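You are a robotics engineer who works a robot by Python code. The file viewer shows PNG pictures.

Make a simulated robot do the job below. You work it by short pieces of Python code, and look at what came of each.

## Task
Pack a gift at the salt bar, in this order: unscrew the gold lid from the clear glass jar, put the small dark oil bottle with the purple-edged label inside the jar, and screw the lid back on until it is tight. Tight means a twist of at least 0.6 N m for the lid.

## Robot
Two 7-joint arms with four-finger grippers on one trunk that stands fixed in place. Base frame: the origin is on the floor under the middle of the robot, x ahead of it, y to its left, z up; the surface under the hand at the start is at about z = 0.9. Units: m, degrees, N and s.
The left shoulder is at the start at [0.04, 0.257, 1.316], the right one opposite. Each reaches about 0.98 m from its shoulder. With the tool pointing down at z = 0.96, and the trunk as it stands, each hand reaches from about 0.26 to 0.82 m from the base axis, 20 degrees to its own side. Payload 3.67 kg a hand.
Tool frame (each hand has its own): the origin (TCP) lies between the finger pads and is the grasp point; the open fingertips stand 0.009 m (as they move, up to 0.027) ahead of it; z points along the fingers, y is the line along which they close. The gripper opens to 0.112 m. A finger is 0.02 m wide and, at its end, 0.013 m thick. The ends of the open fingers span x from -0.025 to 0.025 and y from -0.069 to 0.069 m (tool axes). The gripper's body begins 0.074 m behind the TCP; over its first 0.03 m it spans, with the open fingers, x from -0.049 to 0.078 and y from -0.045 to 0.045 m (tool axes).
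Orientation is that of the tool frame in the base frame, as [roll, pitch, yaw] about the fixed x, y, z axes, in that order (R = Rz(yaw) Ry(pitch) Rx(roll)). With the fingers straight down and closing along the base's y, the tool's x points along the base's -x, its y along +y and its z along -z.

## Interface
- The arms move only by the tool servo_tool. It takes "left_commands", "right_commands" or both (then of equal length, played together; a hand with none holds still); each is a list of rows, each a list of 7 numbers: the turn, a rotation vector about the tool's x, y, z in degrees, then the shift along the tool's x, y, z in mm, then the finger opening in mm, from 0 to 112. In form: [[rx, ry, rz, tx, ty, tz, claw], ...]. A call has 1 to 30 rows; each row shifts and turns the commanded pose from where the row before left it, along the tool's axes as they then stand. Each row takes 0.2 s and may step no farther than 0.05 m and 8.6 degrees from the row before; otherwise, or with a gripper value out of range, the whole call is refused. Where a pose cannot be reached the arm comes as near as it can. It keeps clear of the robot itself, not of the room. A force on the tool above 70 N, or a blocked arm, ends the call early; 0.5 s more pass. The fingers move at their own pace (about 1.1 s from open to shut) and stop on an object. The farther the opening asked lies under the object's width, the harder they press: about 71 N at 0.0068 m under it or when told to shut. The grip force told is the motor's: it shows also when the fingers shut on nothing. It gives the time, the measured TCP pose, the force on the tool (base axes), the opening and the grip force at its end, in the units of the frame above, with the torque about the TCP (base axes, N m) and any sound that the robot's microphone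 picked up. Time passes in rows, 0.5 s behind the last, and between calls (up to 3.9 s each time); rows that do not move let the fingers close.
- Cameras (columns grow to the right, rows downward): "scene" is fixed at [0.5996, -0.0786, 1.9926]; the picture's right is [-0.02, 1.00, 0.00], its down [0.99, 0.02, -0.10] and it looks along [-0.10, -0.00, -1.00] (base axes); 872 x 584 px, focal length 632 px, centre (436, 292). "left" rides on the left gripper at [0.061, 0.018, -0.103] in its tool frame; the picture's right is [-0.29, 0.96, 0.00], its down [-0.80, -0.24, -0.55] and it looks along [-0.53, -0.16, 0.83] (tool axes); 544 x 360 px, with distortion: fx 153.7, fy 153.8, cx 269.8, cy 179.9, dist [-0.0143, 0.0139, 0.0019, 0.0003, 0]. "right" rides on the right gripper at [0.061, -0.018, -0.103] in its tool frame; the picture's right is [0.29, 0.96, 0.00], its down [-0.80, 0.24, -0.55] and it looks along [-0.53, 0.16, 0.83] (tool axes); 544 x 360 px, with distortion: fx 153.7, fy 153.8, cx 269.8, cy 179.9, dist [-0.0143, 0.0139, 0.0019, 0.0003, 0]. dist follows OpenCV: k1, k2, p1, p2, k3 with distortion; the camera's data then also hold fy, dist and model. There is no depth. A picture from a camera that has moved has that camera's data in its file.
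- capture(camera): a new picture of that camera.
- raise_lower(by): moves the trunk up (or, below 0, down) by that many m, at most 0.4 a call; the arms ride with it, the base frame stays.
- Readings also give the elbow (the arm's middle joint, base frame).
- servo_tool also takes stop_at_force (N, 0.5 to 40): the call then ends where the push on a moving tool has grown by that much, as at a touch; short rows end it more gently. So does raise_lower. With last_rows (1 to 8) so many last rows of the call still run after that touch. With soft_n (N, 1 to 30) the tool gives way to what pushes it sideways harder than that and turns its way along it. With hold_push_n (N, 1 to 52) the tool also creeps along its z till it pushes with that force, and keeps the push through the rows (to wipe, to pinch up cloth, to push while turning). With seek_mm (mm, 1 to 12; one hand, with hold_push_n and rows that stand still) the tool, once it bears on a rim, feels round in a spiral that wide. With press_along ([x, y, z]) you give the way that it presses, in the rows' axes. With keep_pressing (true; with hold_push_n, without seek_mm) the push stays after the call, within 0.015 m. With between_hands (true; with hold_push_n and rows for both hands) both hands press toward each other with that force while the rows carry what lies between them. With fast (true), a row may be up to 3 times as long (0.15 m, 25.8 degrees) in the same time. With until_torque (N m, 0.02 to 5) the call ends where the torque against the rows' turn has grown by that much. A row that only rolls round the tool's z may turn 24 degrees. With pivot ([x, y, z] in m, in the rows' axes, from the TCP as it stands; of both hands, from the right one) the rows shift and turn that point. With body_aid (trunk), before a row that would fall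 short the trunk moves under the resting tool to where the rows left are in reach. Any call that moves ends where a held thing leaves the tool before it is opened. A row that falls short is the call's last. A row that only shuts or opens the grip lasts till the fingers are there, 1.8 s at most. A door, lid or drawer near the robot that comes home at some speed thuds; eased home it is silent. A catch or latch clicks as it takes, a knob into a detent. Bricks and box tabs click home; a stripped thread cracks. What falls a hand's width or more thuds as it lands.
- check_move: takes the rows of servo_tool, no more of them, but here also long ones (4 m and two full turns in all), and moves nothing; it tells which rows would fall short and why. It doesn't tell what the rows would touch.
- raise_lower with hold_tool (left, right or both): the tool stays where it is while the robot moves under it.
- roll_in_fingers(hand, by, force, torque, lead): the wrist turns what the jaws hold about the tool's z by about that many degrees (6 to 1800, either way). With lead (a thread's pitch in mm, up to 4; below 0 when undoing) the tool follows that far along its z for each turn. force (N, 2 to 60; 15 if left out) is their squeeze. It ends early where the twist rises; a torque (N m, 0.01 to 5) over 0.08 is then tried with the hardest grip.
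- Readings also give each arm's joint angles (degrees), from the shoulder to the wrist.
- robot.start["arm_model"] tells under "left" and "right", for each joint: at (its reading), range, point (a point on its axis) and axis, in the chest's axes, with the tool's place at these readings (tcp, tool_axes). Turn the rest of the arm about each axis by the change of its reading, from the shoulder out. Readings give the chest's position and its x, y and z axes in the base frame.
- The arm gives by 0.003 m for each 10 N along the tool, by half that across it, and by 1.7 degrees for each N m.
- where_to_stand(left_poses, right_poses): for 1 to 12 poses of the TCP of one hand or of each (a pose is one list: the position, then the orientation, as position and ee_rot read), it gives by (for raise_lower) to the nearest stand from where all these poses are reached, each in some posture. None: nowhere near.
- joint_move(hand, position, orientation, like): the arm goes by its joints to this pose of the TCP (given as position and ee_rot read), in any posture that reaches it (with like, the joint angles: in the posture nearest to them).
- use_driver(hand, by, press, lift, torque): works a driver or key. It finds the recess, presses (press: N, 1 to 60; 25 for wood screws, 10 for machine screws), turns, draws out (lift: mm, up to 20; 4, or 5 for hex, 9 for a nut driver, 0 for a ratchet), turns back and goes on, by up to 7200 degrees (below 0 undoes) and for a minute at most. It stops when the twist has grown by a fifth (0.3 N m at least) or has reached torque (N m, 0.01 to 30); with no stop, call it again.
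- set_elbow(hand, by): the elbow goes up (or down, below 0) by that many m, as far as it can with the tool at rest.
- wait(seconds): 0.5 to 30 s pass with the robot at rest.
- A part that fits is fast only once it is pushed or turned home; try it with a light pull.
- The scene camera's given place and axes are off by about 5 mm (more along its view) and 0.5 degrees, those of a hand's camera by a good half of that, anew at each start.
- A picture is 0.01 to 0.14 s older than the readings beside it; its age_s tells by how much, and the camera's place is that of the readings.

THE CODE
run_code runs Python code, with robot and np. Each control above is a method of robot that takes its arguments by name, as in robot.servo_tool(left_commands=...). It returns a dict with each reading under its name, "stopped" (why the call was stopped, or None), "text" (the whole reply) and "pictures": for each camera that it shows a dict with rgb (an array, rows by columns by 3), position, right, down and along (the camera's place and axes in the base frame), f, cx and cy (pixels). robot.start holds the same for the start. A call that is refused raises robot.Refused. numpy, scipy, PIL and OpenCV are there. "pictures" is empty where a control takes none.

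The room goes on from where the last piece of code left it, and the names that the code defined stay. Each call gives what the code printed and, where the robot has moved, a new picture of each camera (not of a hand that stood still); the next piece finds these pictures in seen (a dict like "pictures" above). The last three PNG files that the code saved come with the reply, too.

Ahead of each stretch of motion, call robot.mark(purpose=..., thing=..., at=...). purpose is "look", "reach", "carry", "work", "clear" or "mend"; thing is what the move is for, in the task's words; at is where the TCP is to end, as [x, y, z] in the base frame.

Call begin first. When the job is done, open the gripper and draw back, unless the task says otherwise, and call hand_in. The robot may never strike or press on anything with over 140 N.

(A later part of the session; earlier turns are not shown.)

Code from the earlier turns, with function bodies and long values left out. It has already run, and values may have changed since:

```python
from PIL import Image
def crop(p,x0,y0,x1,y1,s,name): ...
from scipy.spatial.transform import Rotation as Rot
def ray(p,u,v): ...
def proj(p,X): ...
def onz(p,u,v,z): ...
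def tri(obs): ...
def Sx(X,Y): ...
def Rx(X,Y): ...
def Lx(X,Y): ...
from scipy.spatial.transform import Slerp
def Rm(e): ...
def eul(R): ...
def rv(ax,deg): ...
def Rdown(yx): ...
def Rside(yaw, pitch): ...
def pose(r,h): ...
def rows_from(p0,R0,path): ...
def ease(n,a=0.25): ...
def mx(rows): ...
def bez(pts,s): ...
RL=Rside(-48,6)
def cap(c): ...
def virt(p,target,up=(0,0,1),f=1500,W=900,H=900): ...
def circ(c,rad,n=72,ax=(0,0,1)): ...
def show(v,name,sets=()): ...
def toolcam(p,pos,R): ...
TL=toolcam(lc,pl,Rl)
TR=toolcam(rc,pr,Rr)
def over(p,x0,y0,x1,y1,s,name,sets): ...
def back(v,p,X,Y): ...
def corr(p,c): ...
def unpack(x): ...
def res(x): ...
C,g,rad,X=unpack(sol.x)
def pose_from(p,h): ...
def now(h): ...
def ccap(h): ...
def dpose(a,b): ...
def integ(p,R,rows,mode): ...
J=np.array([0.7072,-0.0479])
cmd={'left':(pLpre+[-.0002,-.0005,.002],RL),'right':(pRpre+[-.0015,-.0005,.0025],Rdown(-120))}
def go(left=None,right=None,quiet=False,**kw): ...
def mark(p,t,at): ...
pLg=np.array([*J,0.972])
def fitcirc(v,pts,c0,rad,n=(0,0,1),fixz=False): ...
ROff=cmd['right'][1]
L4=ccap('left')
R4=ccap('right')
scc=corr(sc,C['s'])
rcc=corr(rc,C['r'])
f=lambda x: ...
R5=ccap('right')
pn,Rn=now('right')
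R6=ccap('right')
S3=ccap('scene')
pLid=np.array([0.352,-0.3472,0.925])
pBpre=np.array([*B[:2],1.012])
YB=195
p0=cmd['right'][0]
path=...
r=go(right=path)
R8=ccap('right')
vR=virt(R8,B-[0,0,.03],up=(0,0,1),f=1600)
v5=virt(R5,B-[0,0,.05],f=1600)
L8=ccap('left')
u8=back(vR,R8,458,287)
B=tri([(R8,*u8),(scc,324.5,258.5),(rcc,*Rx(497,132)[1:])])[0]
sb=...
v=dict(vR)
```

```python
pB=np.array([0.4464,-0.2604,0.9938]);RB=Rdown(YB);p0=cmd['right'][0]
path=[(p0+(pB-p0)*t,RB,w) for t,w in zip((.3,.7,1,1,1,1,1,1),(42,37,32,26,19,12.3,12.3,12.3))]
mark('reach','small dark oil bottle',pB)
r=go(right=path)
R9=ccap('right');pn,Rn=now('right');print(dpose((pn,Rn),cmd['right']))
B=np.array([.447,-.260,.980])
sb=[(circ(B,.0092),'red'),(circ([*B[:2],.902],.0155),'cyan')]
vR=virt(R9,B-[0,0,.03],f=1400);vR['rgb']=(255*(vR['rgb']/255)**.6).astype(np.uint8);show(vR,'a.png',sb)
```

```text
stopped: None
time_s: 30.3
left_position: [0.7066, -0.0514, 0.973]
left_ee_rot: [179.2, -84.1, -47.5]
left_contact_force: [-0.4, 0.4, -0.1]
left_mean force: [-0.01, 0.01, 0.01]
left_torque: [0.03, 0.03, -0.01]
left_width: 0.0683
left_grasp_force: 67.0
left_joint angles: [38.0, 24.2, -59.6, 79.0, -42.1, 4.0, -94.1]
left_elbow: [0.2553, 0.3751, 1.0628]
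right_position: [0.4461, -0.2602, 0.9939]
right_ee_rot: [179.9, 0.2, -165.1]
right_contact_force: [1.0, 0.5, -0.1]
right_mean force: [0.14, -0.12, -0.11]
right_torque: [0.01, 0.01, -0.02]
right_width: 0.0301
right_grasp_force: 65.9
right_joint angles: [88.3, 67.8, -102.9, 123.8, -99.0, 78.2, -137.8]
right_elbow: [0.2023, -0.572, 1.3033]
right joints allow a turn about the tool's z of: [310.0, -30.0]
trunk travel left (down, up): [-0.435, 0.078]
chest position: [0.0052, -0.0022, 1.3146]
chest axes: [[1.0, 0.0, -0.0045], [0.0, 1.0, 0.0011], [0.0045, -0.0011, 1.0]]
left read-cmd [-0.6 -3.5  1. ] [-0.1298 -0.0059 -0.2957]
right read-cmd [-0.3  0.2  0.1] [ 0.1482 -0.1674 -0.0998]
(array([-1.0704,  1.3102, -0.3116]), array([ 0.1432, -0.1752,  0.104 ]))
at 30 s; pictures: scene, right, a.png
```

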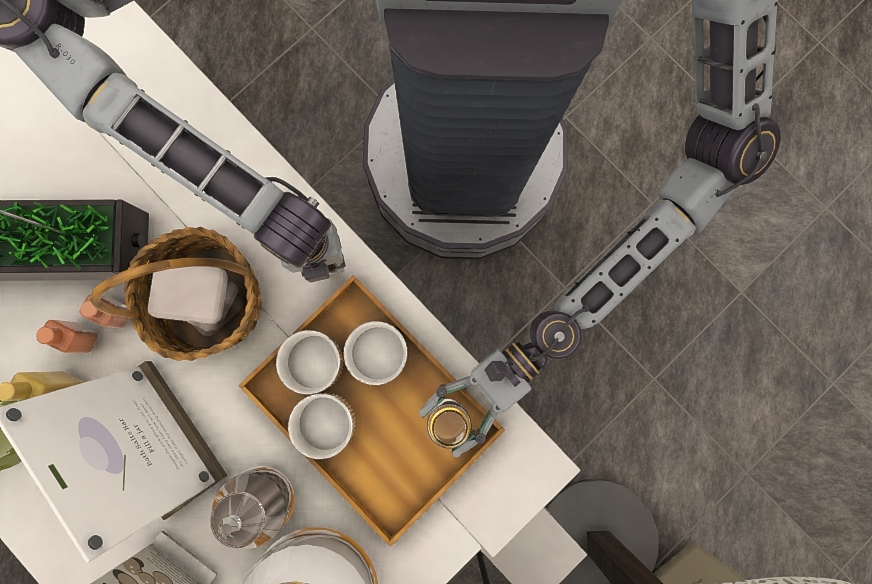

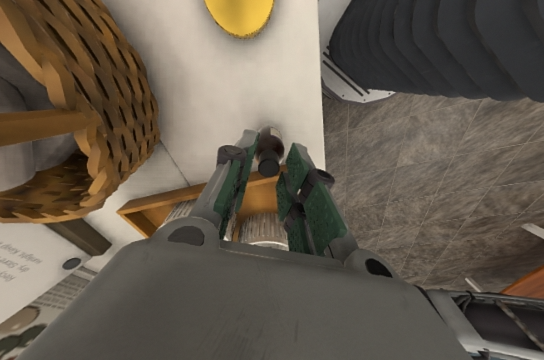

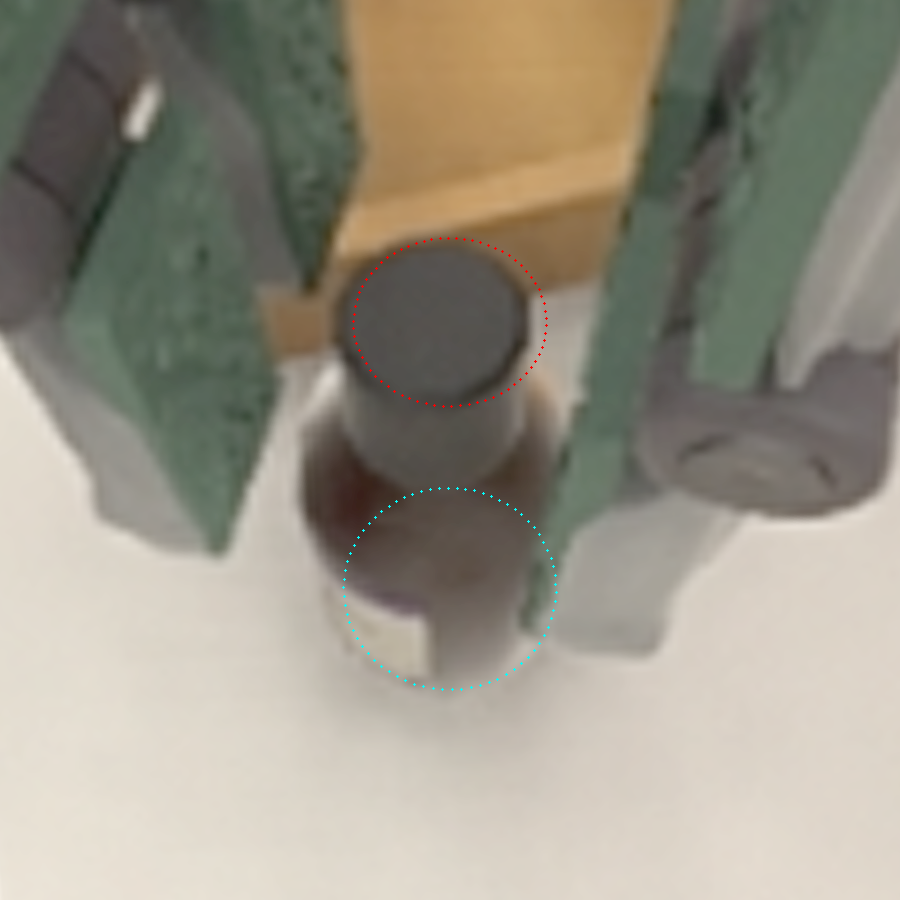

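```python
axT=np.array([np.cos(np.radians(-48)),np.sin(np.radians(-48)),0]);AL=58
a=rv(axT,AL)@[0,0,1]
pLt=pLg+[0,0,.04]
jarT=pLt+[-.0003,-.002,0]
RI=rv(axT,AL)@RB
pIpre=jarT+a*(0.067+0.02+0.094)
n=16;ss=ease(n,.3)
def sm(x): x=np.clip(x,0,1);return x*x*(3-2*x)
pathR=[(bez([pB,pB+[0,0,.10],pIpre+a*.07,pIpre],t),rv(axT,AL*sm((i+1-2)/(n-3)))@RB,12.3) for i,t in enumerate(ss)]
pathL=[(pLg+[0,0,.04*sm((i+1)/8)],rv(axT,AL*sm((i+1-2)/12))@RL,58) for i in range(n)]
rl_,rr_=rows_from(*cmd['left'],pathL),rows_from(*cmd['right'],pathR)
print(mx(rl_),mx(rr_))
print(np.array([np.r_[p+R[:,2]*.094,p-R[:,2]*.221] for p,R,w in pathR]))
ck=robot.check_move(left_commands=rl_+[[0,0,0,0,0,0,58]]*2,right_commands=rr_+[[0,0,0,0,0,42,12.3]]*2)['text'];print(ck)
```

```text
(16, np.float64(7.2), np.float64(7.3)) (16, np.float64(6.7), np.float64(21.1))
[[ 0.4465 -0.2604  0.9037  0.4465 -0.2604  1.2187]
 [ 0.4472 -0.2599  0.9146  0.4472 -0.2599  1.2296]
 [ 0.451  -0.257   0.9307  0.447  -0.2606  1.2456]
 [ 0.46   -0.2502  0.9494  0.445  -0.2638  1.2637]
 [ 0.474  -0.2396  0.9683  0.442  -0.2684  1.2803]
 [ 0.4915 -0.2263  0.9859  0.4384 -0.274   1.2927]
 [ 0.5116 -0.2109  1.0023  0.4348 -0.28    1.2999]
 [ 0.5333 -0.1942  1.0175  0.432  -0.2854  1.3015]
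 [ 0.5557 -0.1769  1.0314  0.4304 -0.2897  1.2975]
 [ 0.5777 -0.1598  1.0435  0.4308 -0.292   1.2887]
 [ 0.5986 -0.1434  1.053   0.4334 -0.2922  1.2761]
 [ 0.6177 -0.1282  1.0594  0.4379 -0.29    1.2612]
 [ 0.6333 -0.1154  1.0621  0.4432 -0.2865  1.2459]
 [ 0.6443 -0.1061  1.0617  0.4479 -0.2829  1.2332]
 [ 0.6503 -0.1008  1.0595  0.4518 -0.2796  1.2264]
 [ 0.6521 -0.0993  1.0581  0.4536 -0.278   1.225 ]]
every row is in reach
at 30 s; pictures: scene
```

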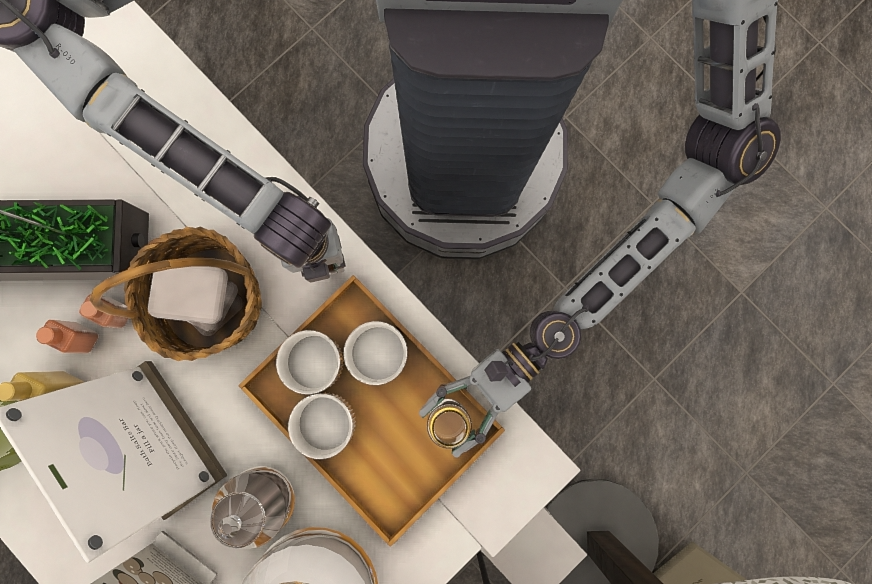

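```python
mark('carry','small dark oil bottle (into the tilted jar)',jarT+a*0.097)
r=go(pathL,pathR)
L10=ccap('left');R10=ccap('right');S10=ccap('scene')
pln,Rln=now('left');prn,Rrn=now('right')
print(dpose((pln,Rln),cmd['left']),dpose((prn,Rrn),cmd['right']))
mouth=pln+a*.066;bot=prn+Rrn[:,2]*.094
sb=[(circ(mouth,.0255,ax=a),'red'),(circ(bot,.0155,ax=a),'cyan')]
vL=virt(L10,mouth,up=a,f=700);vR=virt(R10,mouth,f=1800)
show(vL,'a.png',sb);show(vR,'b.png',sb);over(S10,360,330,510,480,6,'c.png',sb)
```

```text
stopped: None
time_s: 34.6
left_position: [0.7057, -0.0482, 1.0126]
left_ee_rot: [-93.8, -32.0, -131.2]
left_contact_force: [-0.3, 0.2, -1.5]
left_torque: [0.01, 0.02, -0.01]
left_width: 0.0683
left_grasp_force: 67.7
left_joint angles: [49.4, 29.9, -75.1, 85.6, -64.3, -12.3, -116.8]
left_elbow: [0.288, 0.4028, 1.1109]
right_position: [0.5944, -0.1524, 1.1093]
right_ee_rot: [144.3, 48.8, 178.0]
right_contact_force: [-0.7, -0.3, 0.4]
right_torque: [-0.06, 0.02, -0.01]
right_width: 0.0301
right_grasp_force: 66.5
right_joint angles: [84.6, 69.8, -96.5, 123.0, -122.5, 26.1, -124.4]
right_elbow: [0.19, -0.5738, 1.2955]
left joints allow a turn about the tool's z of: [100.0, -360.0]
right joints allow a turn about the tool's z of: [360.0, -100.0]
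trunk travel left (down, up): [-0.435, 0.078]
chest position: [0.0051, -0.0017, 1.3132]
chest axes: [[1.0, 0.0, -0.0047], [0.0, 1.0, 0.0009], [0.0047, -0.0009, 1.0]]
left read-cmd [-1.5 -0.3  0.6] [-0.1126  0.169  -0.2983]
right read-cmd [1.5703 0.2093 1.3846] [-0.1874  0.2858 -0.35  ]
(array([ 1.1985, -0.5588,  1.3178]), array([-0.0924,  0.3928, -0.4285])) (array([0.4277, 0.5135, 1.4373]), array([-0.3009,  0.0765, -0.2806]))
at 35 s; pictures: scene, right, left, a.png, b.png, c.png
```

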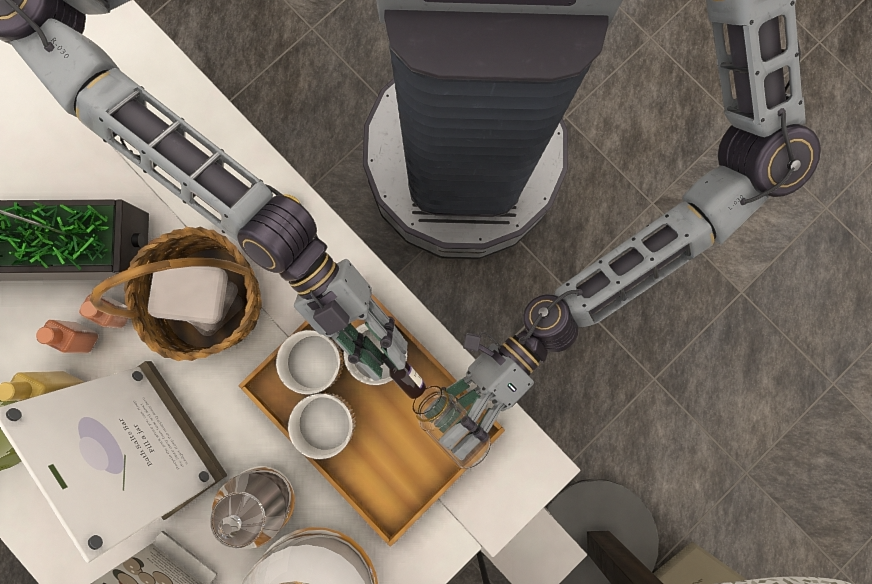

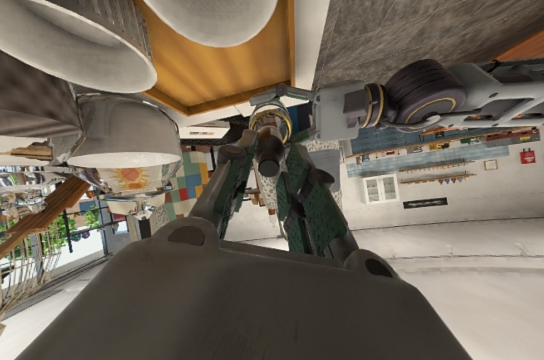

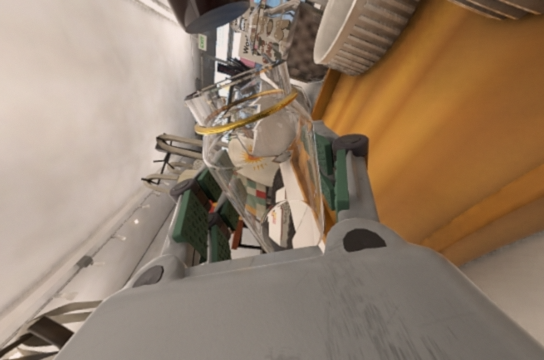

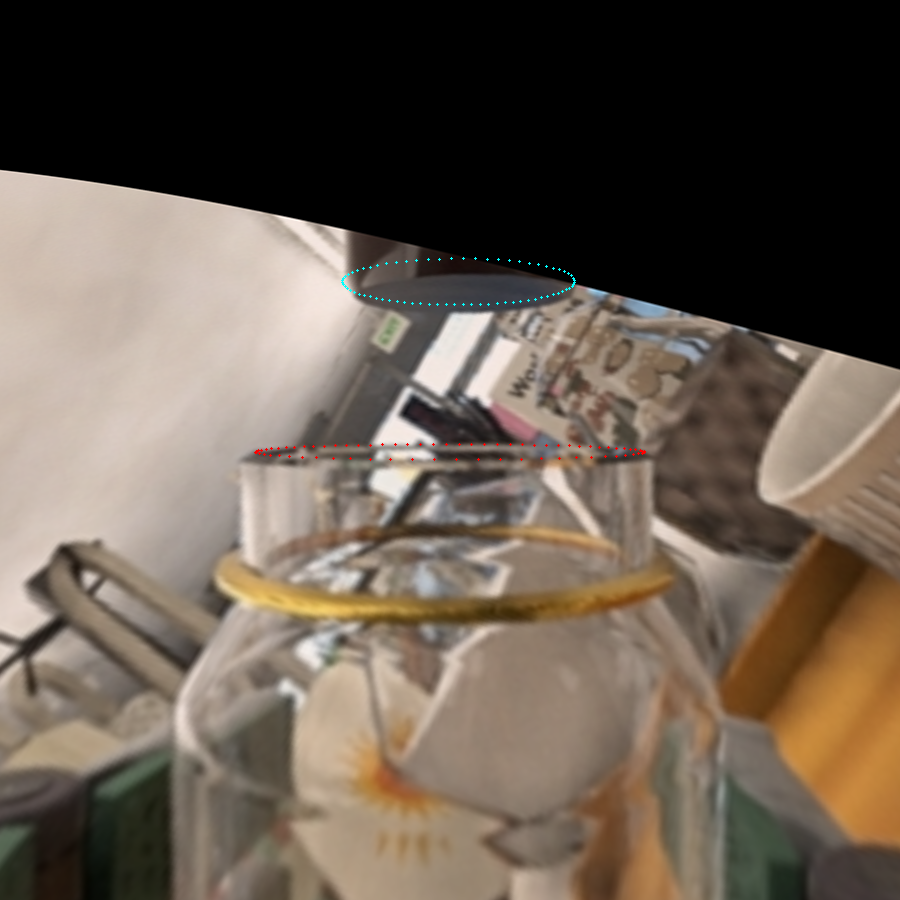

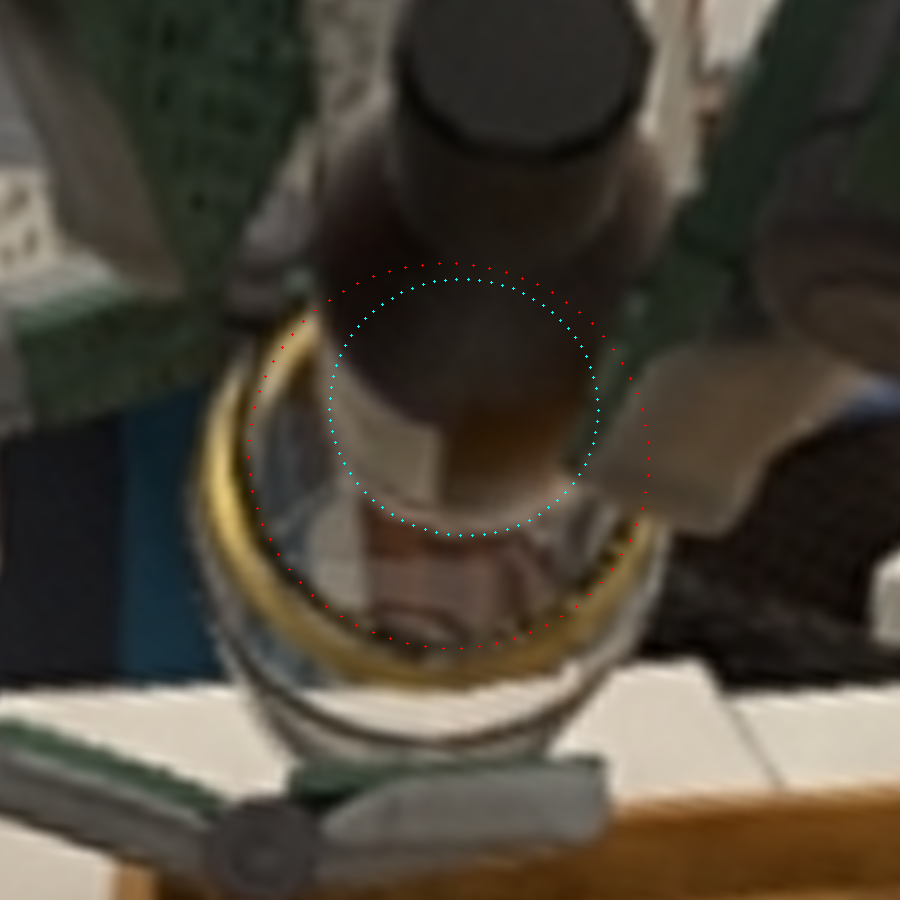

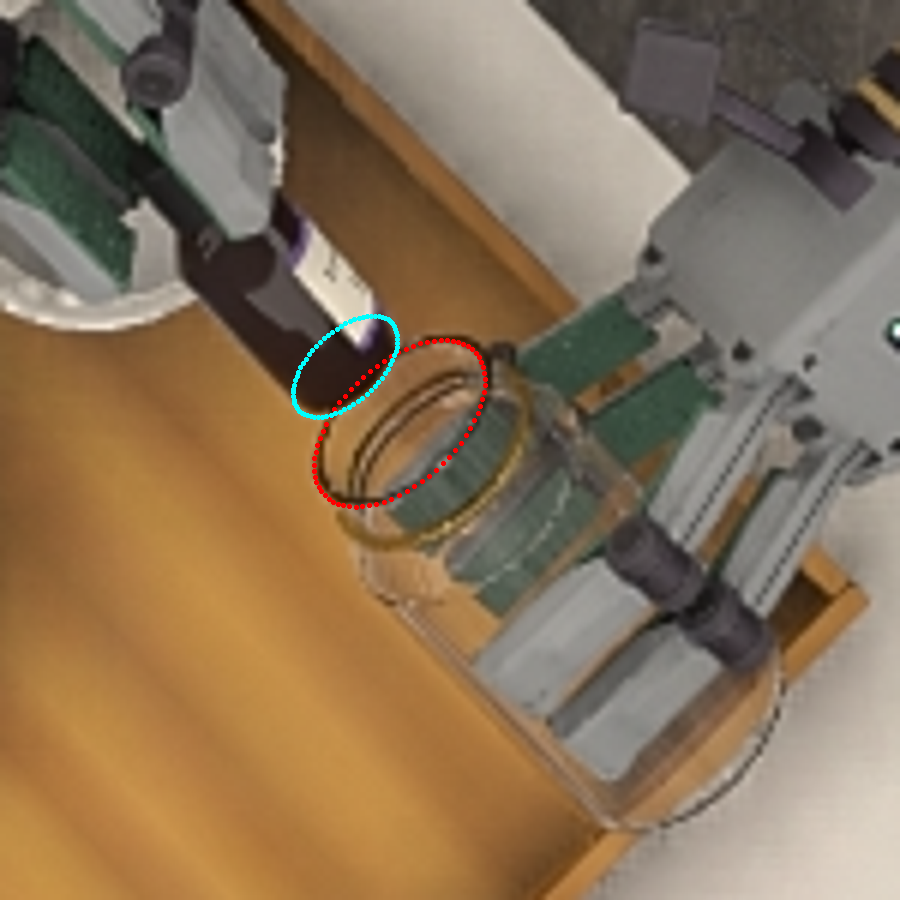

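```python
low=np.cross(axT,a);print(low)
pI=pIpre-a*.085-axT*.002+low*.0015
path=[(pIpre-a*.085*t-axT*.002*min(1,t*5)+low*.0015*t,RI,12.3) for t in np.linspace(0,1,18)[1:]]
mark('carry','small dark oil bottle (into the tilted jar)',pI)
r=go(right=path,stop_at_force=5)
L11=ccap('left');S11=ccap('scene')
vL=virt(L11,mouth-a*.02,up=a,f=600);show(vL,'a.png');crop(S11,360,330,510,480,6,'c.png')
```

```text
[-0.3938 -0.3546 -0.848 ]
stopped: None
time_s: 38.5
left_position: [0.7069, -0.0479, 1.0125]
left_ee_rot: [-93.8, -32.0, -131.2]
left_contact_force: [1.1, 0.2, -2.4]
left_torque: [0.01, 0.0, -0.03]
left_width: 0.0683
left_grasp_force: 67.1
left_joint angles: [49.4, 29.9, -75.1, 85.6, -64.2, -12.3, -116.8]
left_elbow: [0.2893, 0.4051, 1.1123]
right_position: [0.6443, -0.1028, 1.0641]
right_ee_rot: [144.3, 48.8, 178.0]
right_contact_force: [-0.5, 0.1, -1.3]
right_torque: [0.01, 0.0, 0.02]
right_width: 0.0301
right_grasp_force: 66.3
right_joint angles: [78.3, 56.9, -94.5, 111.6, -131.6, 25.2, -117.6]
right_elbow: [0.2543, -0.5316, 1.2706]
right joints allow a turn about the tool's z of: [360.0, -100.0]
trunk travel left (down, up): [-0.435, 0.078]
chest position: [0.0056, -0.0014, 1.3132]
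chest axes: [[1.0, 0.0, -0.0051], [0.0, 1.0, 0.0007], [0.0051, -0.0007, 1.0]]
left read-cmd [-0.3  0.   0.5] [-0.1126  0.169  -0.2983]
right read-cmd [-0.1697  0.6213  2.4998] [-0.1874  0.2858 -0.35  ]
at 39 s; pictures: scene, right, a.png, c.png
```

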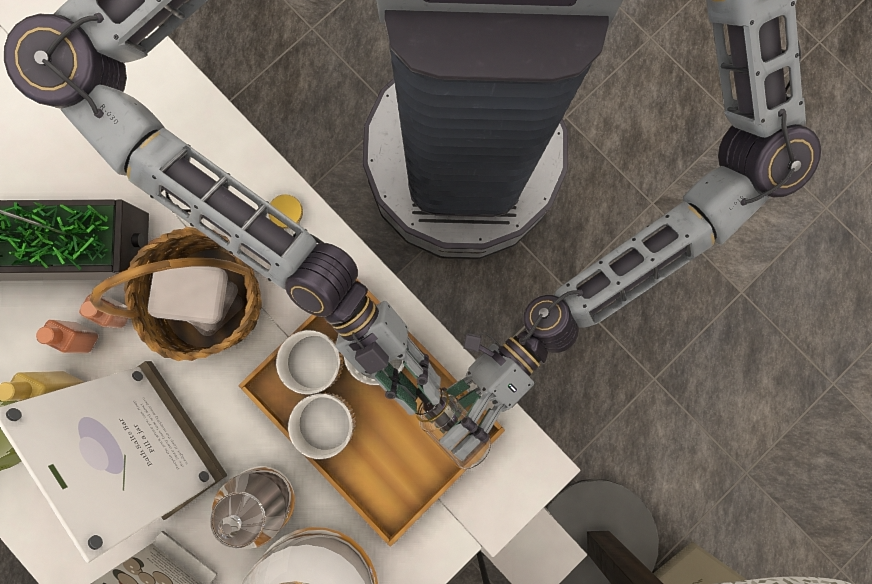

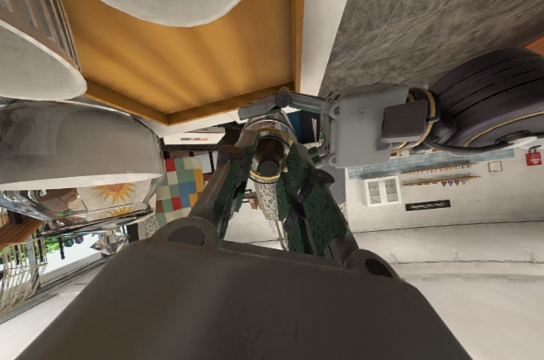

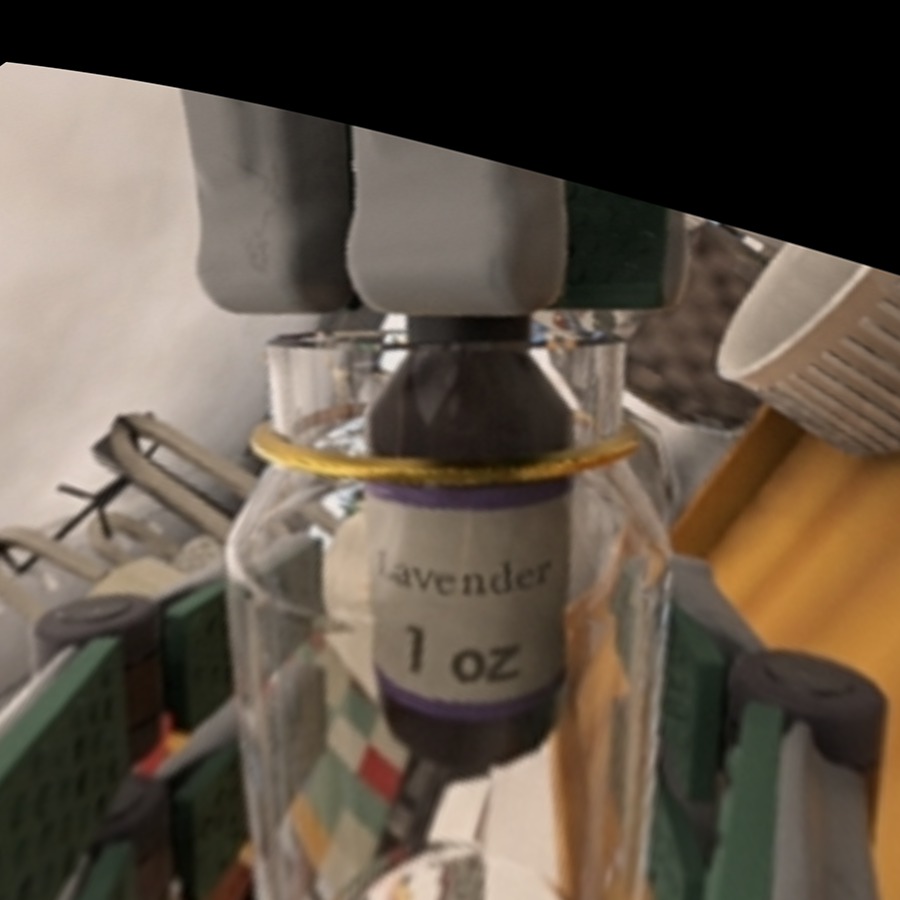

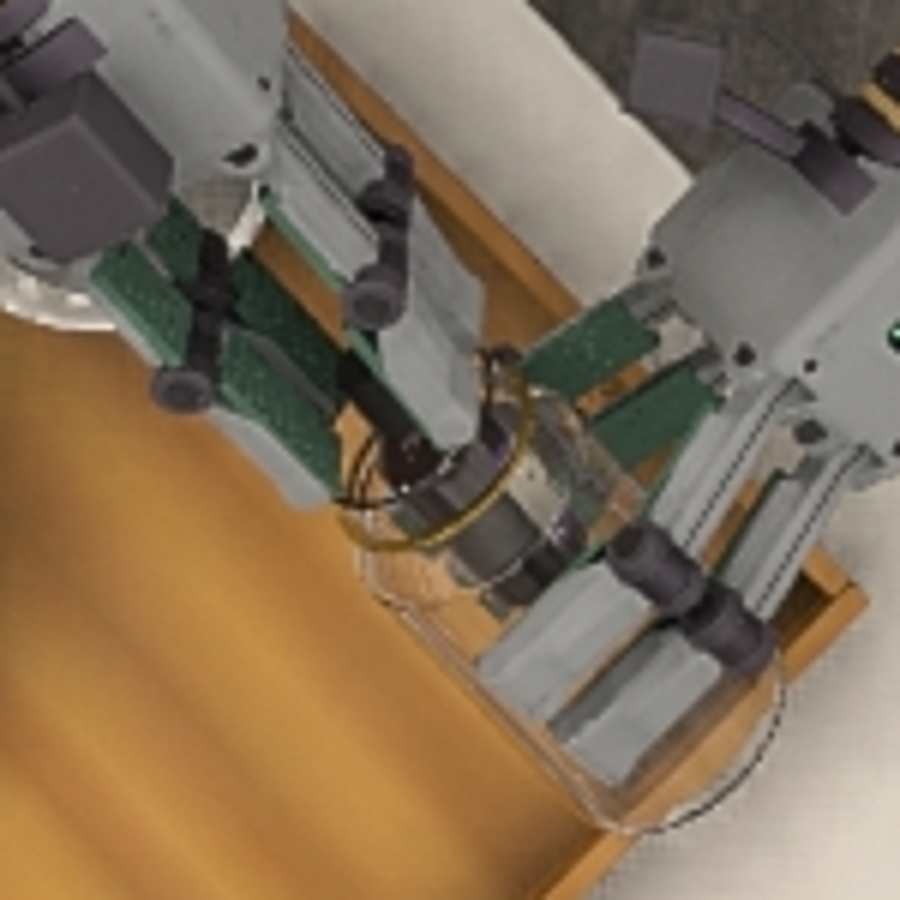

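```python
n=19;ss=ease(n,.3)
pLidPre=pLid+[0,0,.022]
sl=Slerp([0,1],Rot.from_matrix([RI,ROff]))
pathR=[(pI,RI,w) for w in(34,44,54,62)]+[(bez([pI,pI+a*.12,pLidPre+[0.01,0.02,.14],pLidPre],t),sl(float(sm((i+1-1)/15))).as_matrix(),min(76,62+4*(i+1))) for i,t in enumerate(ss)]
pathL=[(pLt,rv(axT,AL)@RL,58)]*4+[(pLg+[0,0,.04*(1-sm((i+1-10)/9))],rv(axT,AL*(1-sm((i+1-3)/14)))@RL,58) for i in range(n)]
rl_,rr_=rows_from(*cmd['left'],pathL),rows_from(*cmd['right'],pathR)
print(mx(rl_),mx(rr_))
print(np.array([np.r_[p+R[:,2]*.025,p-R[:,2]*.221,np.linalg.norm(p[:2]-[.5076,-.4693])-.109] for p,R,w in pathR[4:]]))
ck=robot.check_move(left_commands=rl_,right_commands=rr_)['text'];print(ck)
```

```text
(23, np.float64(6.2), np.float64(6.6)) (23, np.float64(5.9), np.float64(33.3))
[[ 0.6581 -0.0911  1.0501  0.5031 -0.2307  1.1804  0.2791]
 [ 0.6514 -0.0971  1.0546  0.4978 -0.2357  1.1876  0.2714]
 [ 0.6395 -0.1073  1.0605  0.49   -0.2431  1.2009  0.2582]
 [ 0.6222 -0.1217  1.0663  0.4795 -0.2527  1.2178  0.24  ]
 [ 0.6003 -0.1397  1.0706  0.4667 -0.2639  1.2357  0.2177]
 [ 0.5753 -0.1601  1.0724  0.4532 -0.2751  1.2524  0.1936]
 [ 0.5488 -0.1815  1.0715  0.4403 -0.2853  1.2664  0.1699]
 [ 0.5215 -0.2034  1.0679  0.4282 -0.2941  1.2767  0.1477]
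 [ 0.4941 -0.2255  1.0617  0.417  -0.3016  1.2826  0.1281]
 [ 0.4673 -0.2471  1.053   0.4066 -0.3079  1.2835  0.1119]
 [ 0.4418 -0.268   1.0419  0.3969 -0.3135  1.2794  0.0999]
 [ 0.4181 -0.2874  1.0282  0.3878 -0.3186  1.2703  0.0923]
 [ 0.3971 -0.305   1.0119  0.3791 -0.3237  1.2566  0.0885]
 [ 0.3793 -0.3203  0.9931  0.371  -0.329   1.2388  0.0875]
 [ 0.3661 -0.3321  0.9729  0.3639 -0.3344  1.2188  0.0881]
 [ 0.3579 -0.34    0.9533  0.3579 -0.34    1.1993  0.0888]
 [ 0.3538 -0.3445  0.9368  0.3538 -0.3445  1.1828  0.089 ]
 [ 0.3523 -0.3466  0.9259  0.3523 -0.3466  1.1719  0.0889]
 [ 0.352  -0.3472  0.922   0.352  -0.3472  1.168   0.0888]]
every row is in reach
at 39 s; pictures: scene
```

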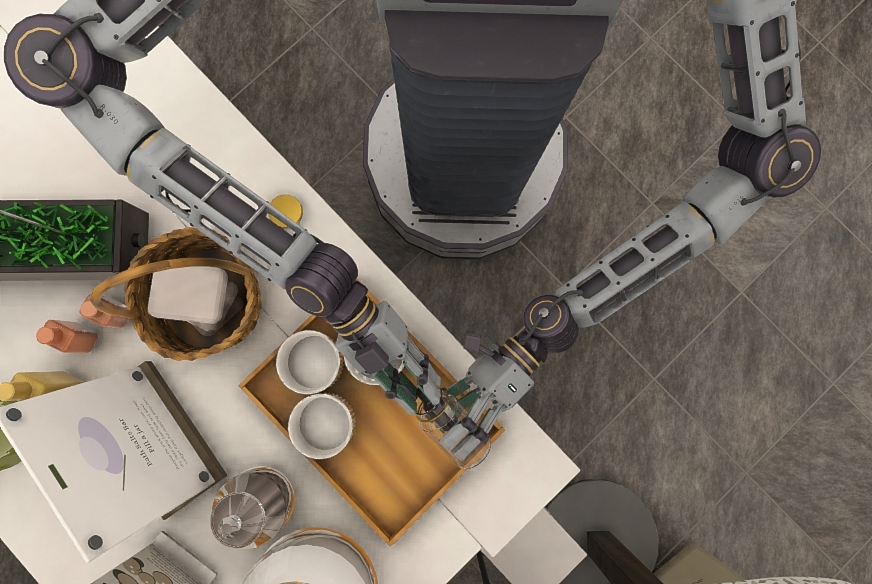

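```python
mark('clear','small dark oil bottle',pI)
r=go(right=pathR[:4],quiet=True);print(r['text'])
L12=ccap('left');vL=virt(L12,mouth-a*.04,up=a,f=500);show(vL,'a.png')
if r['stopped'] is None and r['right_width']>0.05:
    mark('reach','gold lid (while the jar is set upright)',pLid)
    r=go(pathL[4:],pathR[4:])
    L13=ccap('left');R13=ccap('right');S13=ccap('scene')
    print(dpose(now('right'),cmd['right']))
    crop(S13,400,370,510,480,8,'b.png')
    vR=virt(R13,[*pLid[:2],.912],up=(1,0,0),f=1000);show(vR,'c.png',[(circ([*pLid[:2],.912],.0297),'red')])
```

```text
time_s: 40.3
left_position: [0.7068, -0.0479, 1.0123]
left_ee_rot: [-93.8, -32.0, -131.2]
left_contact_force: [0.6, -0.2, -1.1]
left_mean force: [-0.03, -0.15, -1.84]
left_torque: [-0.01, 0.01, 0.01]
left_width: 0.0683
left_grasp_force: 67.1
left_joint angles: [49.4, 29.9, -75.1, 85.6, -64.2, -12.3, -116.8]
left_elbow: [0.2893, 0.4051, 1.1123]
right_position: [0.644, -0.1025, 1.0642]
right_ee_rot: [144.0, 49.2, 177.7]
right_contact_force: [-0.3, 0.5, 0.0]
right_mean force: [-0.08, 0.18, -0.24]
right_torque: [0.04, 0.0, 0.01]
right_width: 0.0616
right_grasp_force: 0.0
right_joint angles: [78.0, 57.0, -94.3, 111.7, -132.2, 24.9, -117.3]
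right_elbow: [0.2531, -0.5333, 1.2648]
right joints allow a turn about the tool's z of: [360.0, -100.0]
trunk travel left (down, up): [-0.435, 0.078]
chest position: [0.0055, -0.0014, 1.3132]
chest axes: [[1.0, 0.0, -0.005], [0.0, 1.0, 0.0007], [0.005, -0.0007, 1.0]]
stopped: None
time_s: 44.4
left_position: [0.7063, -0.0473, 0.9726]
left_ee_rot: [179.2, -84.2, -47.6]
left_contact_force: [-0.7, -0.3, -1.8]
left_torque: [0.05, -0.03, 0.03]
left_width: 0.0683
left_grasp_force: 67.3
left_joint angles: [37.3, 24.0, -58.6, 78.9, -44.1, 4.7, -92.8]
left_elbow: [0.2576, 0.3755, 1.0617]
right_position: [0.3508, -0.3464, 0.9482]
right_ee_rot: [179.8, 0.1, -156.1]
right_contact_force: [0.6, 0.0, -0.3]
right_torque: [0.03, 0.01, 0.0]
right_width: 0.0769
right_grasp_force: 0.1
right_joint angles: [79.7, 89.3, -105.1, 134.9, -108.6, 72.3, -155.3]
right_elbow: [0.074, -0.6063, 1.3045]
left joints allow a turn about the tool's z of: [100.0, -360.0]
right joints allow a turn about the tool's z of: [320.0, -10.0]
trunk travel left (down, up): [-0.435, 0.078]
chest position: [0.0053, -0.0014, 1.3159]
chest axes: [[1.0, 0.0, -0.0039], [0.0, 1.0, 0.0014], [0.0039, -0.0014, 1.0]]
left read-cmd [-0.9  0.6  0.6] [-0.2034 -0.0734 -0.3958]
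right read-cmd [-1.2  0.8  1.2] [ 0.2234 -0.0102 -0.0998]
(array([-2.6079,  2.1832,  0.7688]), array([0.2192, 0.0375, 0.0836]))
at 44 s; pictures: scene, right, left, a.png, b.png, c.png
```

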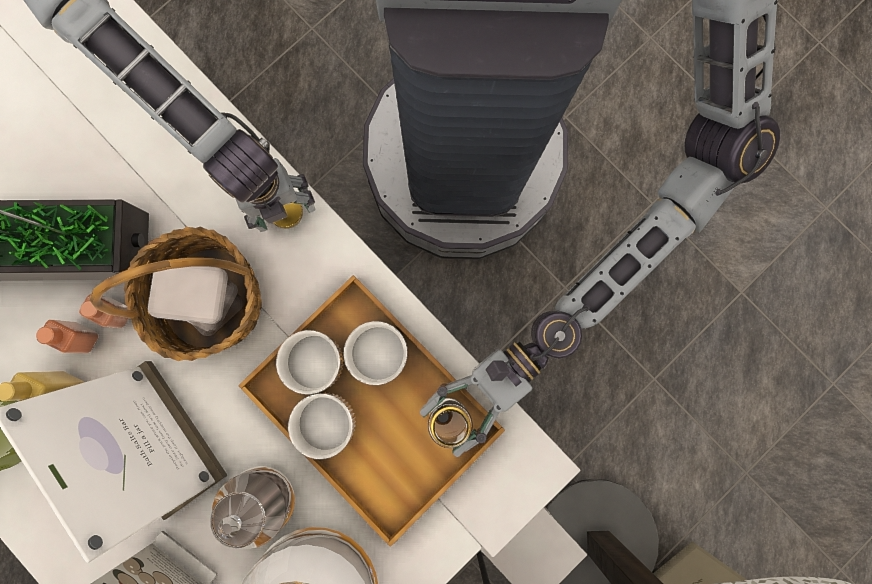

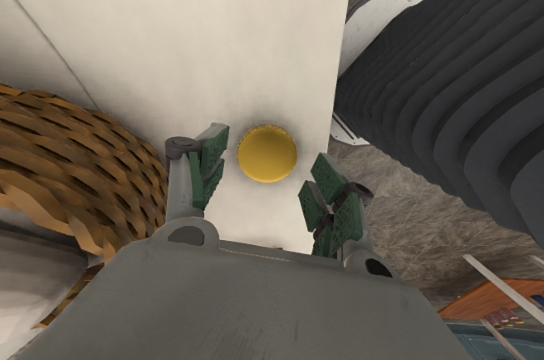

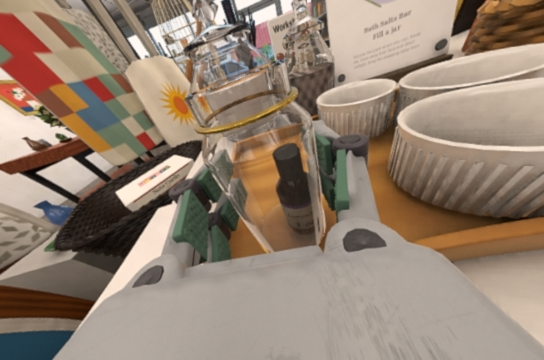

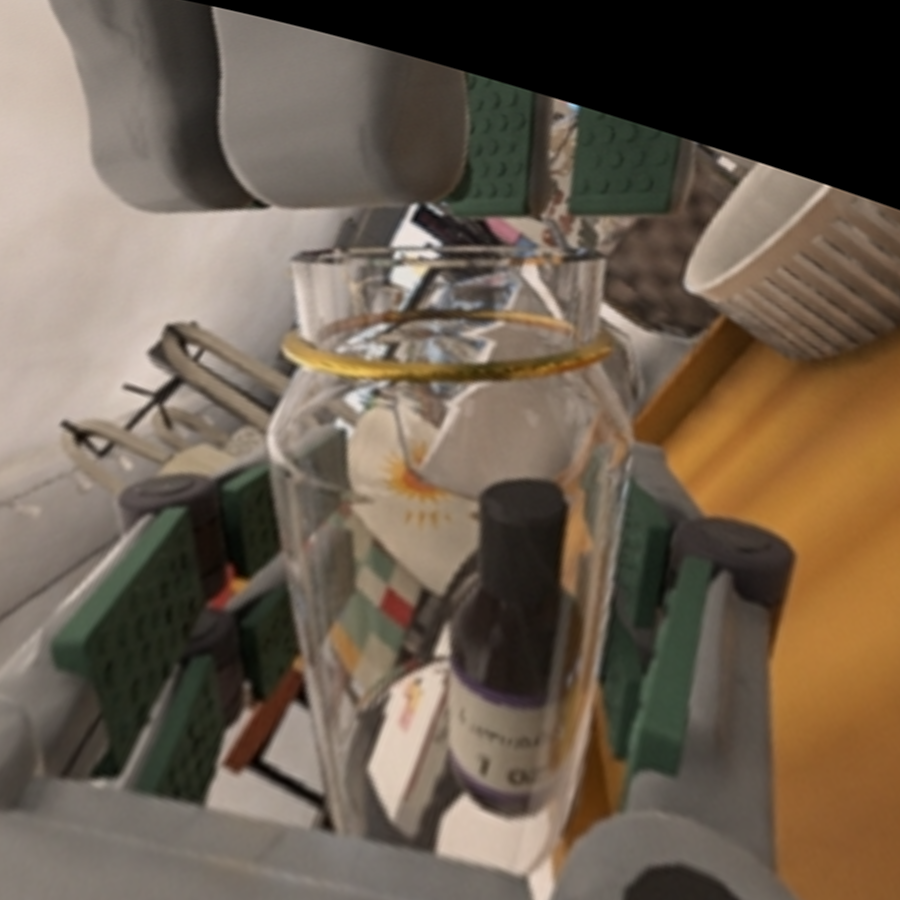

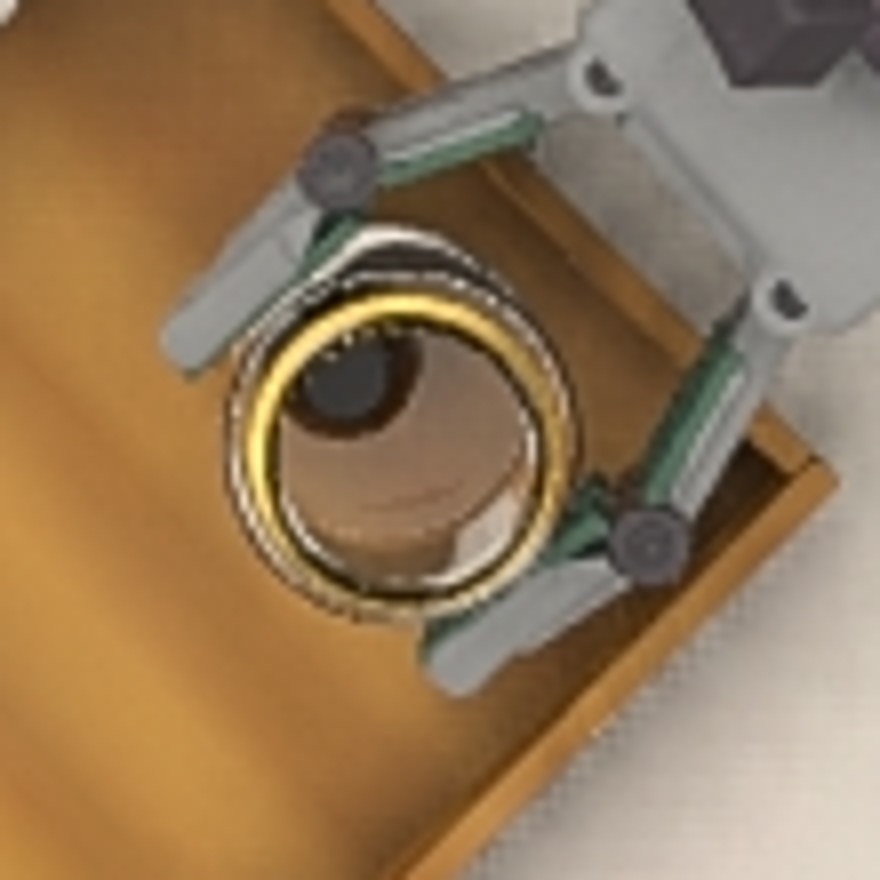

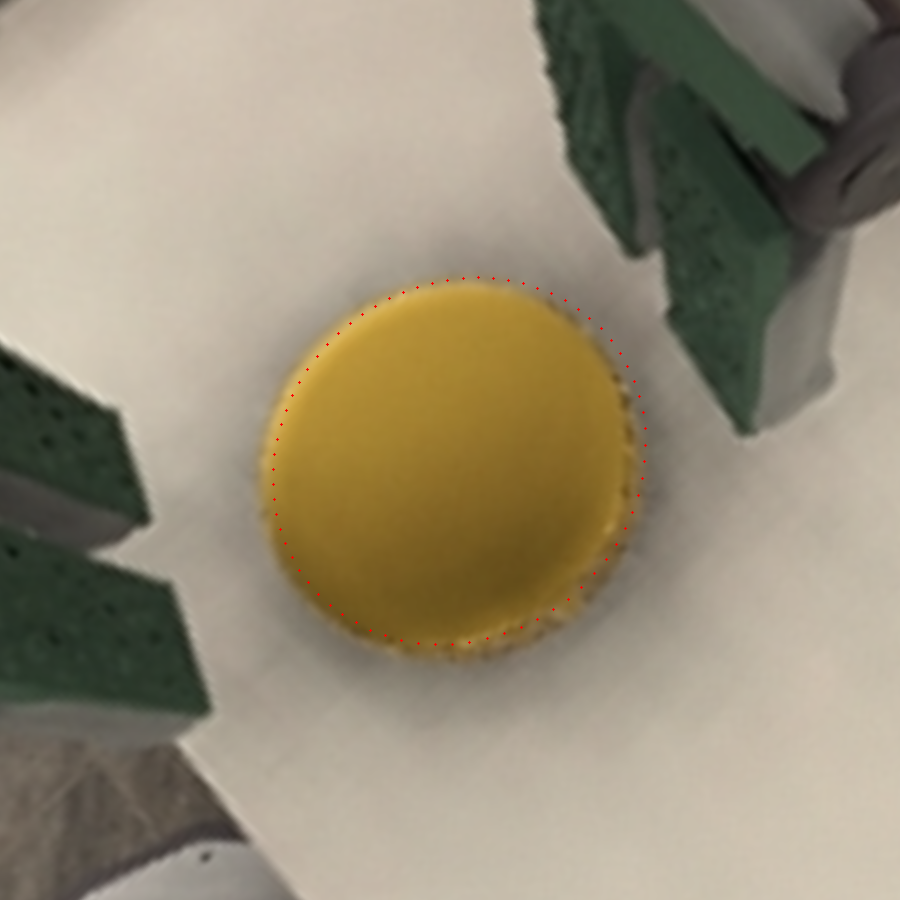

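```python
pLid2=pLid+[.002,.0003,.0002];p0=cmd['right'][0]
path=[(p0+(pLid2-p0)*t,ROff,w) for t,w in zip((.3,.7,.93,1,1,1,1),(76,73,69,64,56,48,48))]
mark('reach','gold lid',pLid2)
r=go(right=path)
R14=ccap('right')
TRc=corr(TR,C['r'])
def inhand(p):
    q=dict(TRc);q['rgb']=p['rgb'];return virt(q,[0,0,.013],up=(1,0,0),f=1100,W=700,H=700)
va,vb=inhand(R4),inhand(R14)
show(va,'a.png',[(circ([0,0,.0125],.0297),'red')]);show(vb,'b.png',[(circ([0,0,.0125],.0297),'red')])
```

```text
stopped: None
time_s: 46.5
left_position: [0.7062, -0.0473, 0.9726]
left_ee_rot: [178.6, -84.2, -47.0]
left_contact_force: [0.0, 0.6, -0.7]
left_mean force: [-0.16, -0.02, -0.51]
left_torque: [-0.04, -0.06, -0.04]
left_width: 0.0683
left_grasp_force: 66.9
left_joint angles: [37.4, 24.0, -58.8, 78.8, -44.0, 4.7, -92.8]
left_elbow: [0.2576, 0.3755, 1.0617]
right_position: [0.3544, -0.3464, 0.9265]
right_ee_rot: [-179.9, 0.1, -156.2]
right_contact_force: [0.4, -0.1, 1.3]
right_mean force: [0.37, 0.13, 0.41]
right_torque: [-0.07, -0.02, -0.02]
right_width: 0.0584
right_grasp_force: 65.6
right_joint angles: [77.6, 87.4, -106.1, 132.9, -111.0, 69.8, -154.4]
right_elbow: [0.0849, -0.6065, 1.2979]
right joints allow a turn about the tool's z of: [320.0, -10.0]
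trunk travel left (down, up): [-0.435, 0.078]
chest position: [0.0051, -0.0013, 1.3159]
chest axes: [[1.0, 0.0, -0.0038], [0.0, 1.0, 0.0013], [0.0038, -0.0013, 1.0]]
left read-cmd [-1.   0.6  0.6] [-0.2447 -0.029  -0.3926]
right read-cmd [0.4 0.5 1.3] [-0.0509 -0.1319 -0.2001]
at 47 s; pictures: scene, right, a.png, b.png
```

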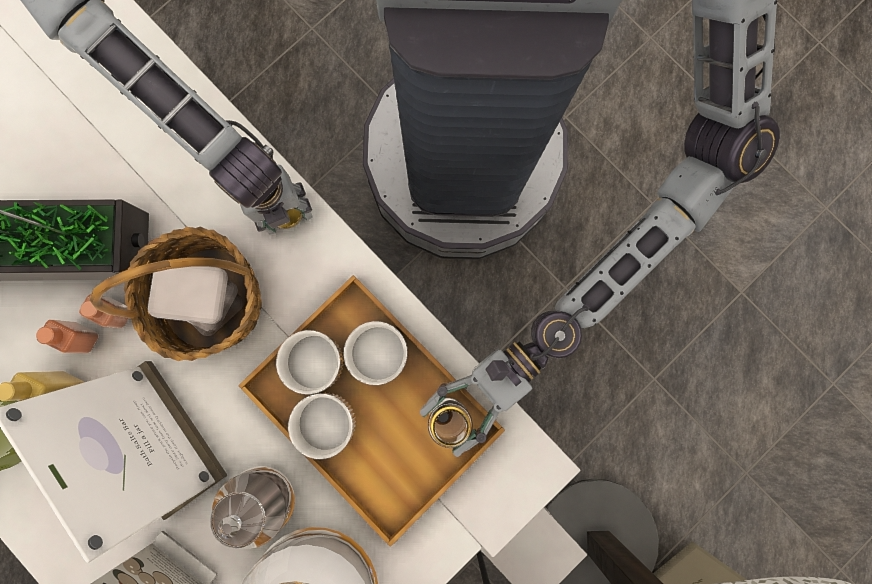

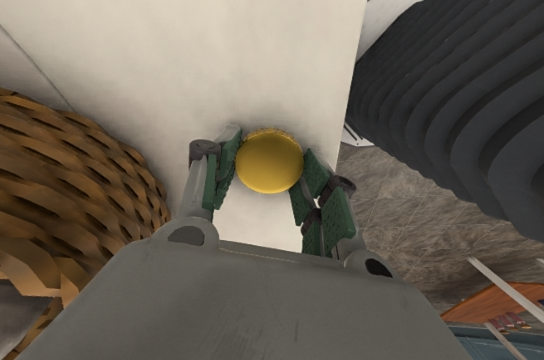

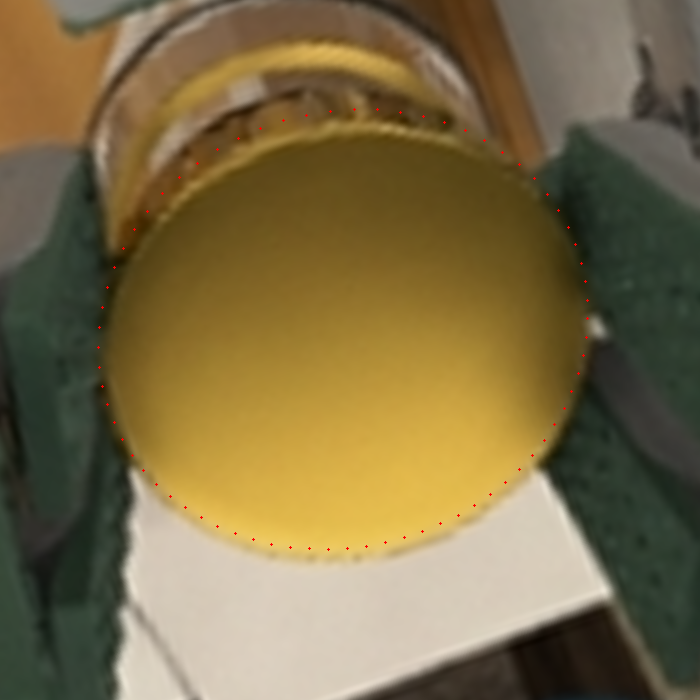

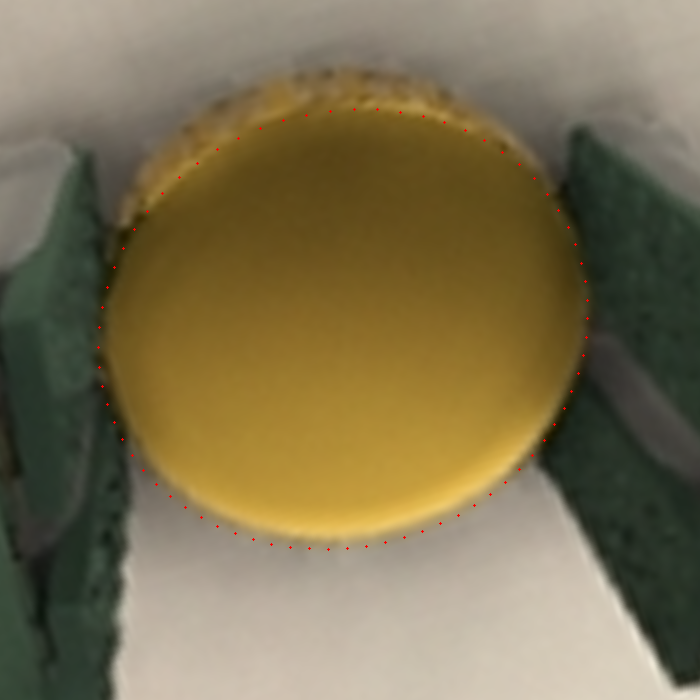

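```python
ecc=np.array([0.002,0,0])
pOn=np.array([*J,1.076])-ROff@ecc
p0=cmd['right'][0]
path=[(bez([p0,p0+[0,0,.2],pOn+[-.05,-.04,.045],pOn],t),ROff,48) for t in ease(19)]
print(mx(rows_from(*cmd['right'],path)))
mark('carry','gold lid (onto the jar)',pOn-[0,0,.018])
r=go([(pLg,RL,58)]*len(path),path)
L15=ccap('left');R15=ccap('right')
TLc=corr(TL,C['l'])
def inleft(p):
    q=dict(TLc);q['rgb']=p['rgb']
    q['position']=pLg+RL@q['position']
    for k in('right','down','along'):q[k]=RL@q[k]
    return virt(q,[*J,1.04],f=1200,W=1000,H=560)
A,Bv=inleft(L4),inleft(L15)
Image.fromarray(np.vstack([A['rgb'],Bv['rgb']])).save('a.png')
def inhand(p):
    q=dict(TRc);q['rgb']=p['rgb'];return virt(q,[0,0,.025],up=(1,0,0),f=1100,W=700,H=760)
Image.fromarray(np.hstack([inhand(R4)['rgb'],inhand(R15)['rgb']])).save('b.png')
```

```text
(19, np.float64(0.0), np.float64(42.2))
stopped: None
time_s: 51.3
left_position: [0.7058, -0.0477, 0.974]
left_ee_rot: [178.7, -84.2, -47.3]
left_contact_force: [0.3, 0.2, -0.6]
left_torque: [0.09, -0.09, -0.02]
left_width: 0.0683
left_grasp_force: 67.1
left_joint angles: [37.6, 24.4, -59.1, 79.6, -46.1, 4.2, -90.4]
left_elbow: [0.2564, 0.3753, 1.064]
right_position: [0.7104, -0.0476, 1.0771]
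right_ee_rot: [-179.9, 0.1, -156.2]
right_contact_force: [0.3, 0.3, 0.1]
right_torque: [0.01, 0.04, 0.0]
right_width: 0.0584
right_grasp_force: 65.8
right_joint angles: [92.2, 12.1, -96.0, 55.8, -85.4, 86.2, -160.3]
right_elbow: [0.3887, -0.2977, 1.3249]
left joints allow a turn about the tool's z of: [100.0, -360.0]
right joints allow a turn about the tool's z of: [330.0, -10.0]
trunk travel left (down, up): [-0.435, 0.078]
chest position: [0.0084, 0.0, 1.3137]
chest axes: [[1.0, 0.0001, -0.0057], [-0.0001, 1.0, -0.0003], [0.0057, 0.0003, 1.0]]
left read-cmd [-1.4  0.2  2. ] [-0.2378 -0.036  -0.5931]
right read-cmd [ 1.3729 -0.5135  1.1   ] [-0.0509 -0.1319 -0.2001]
at 51 s; pictures: scene, right, a.png, b.png
```

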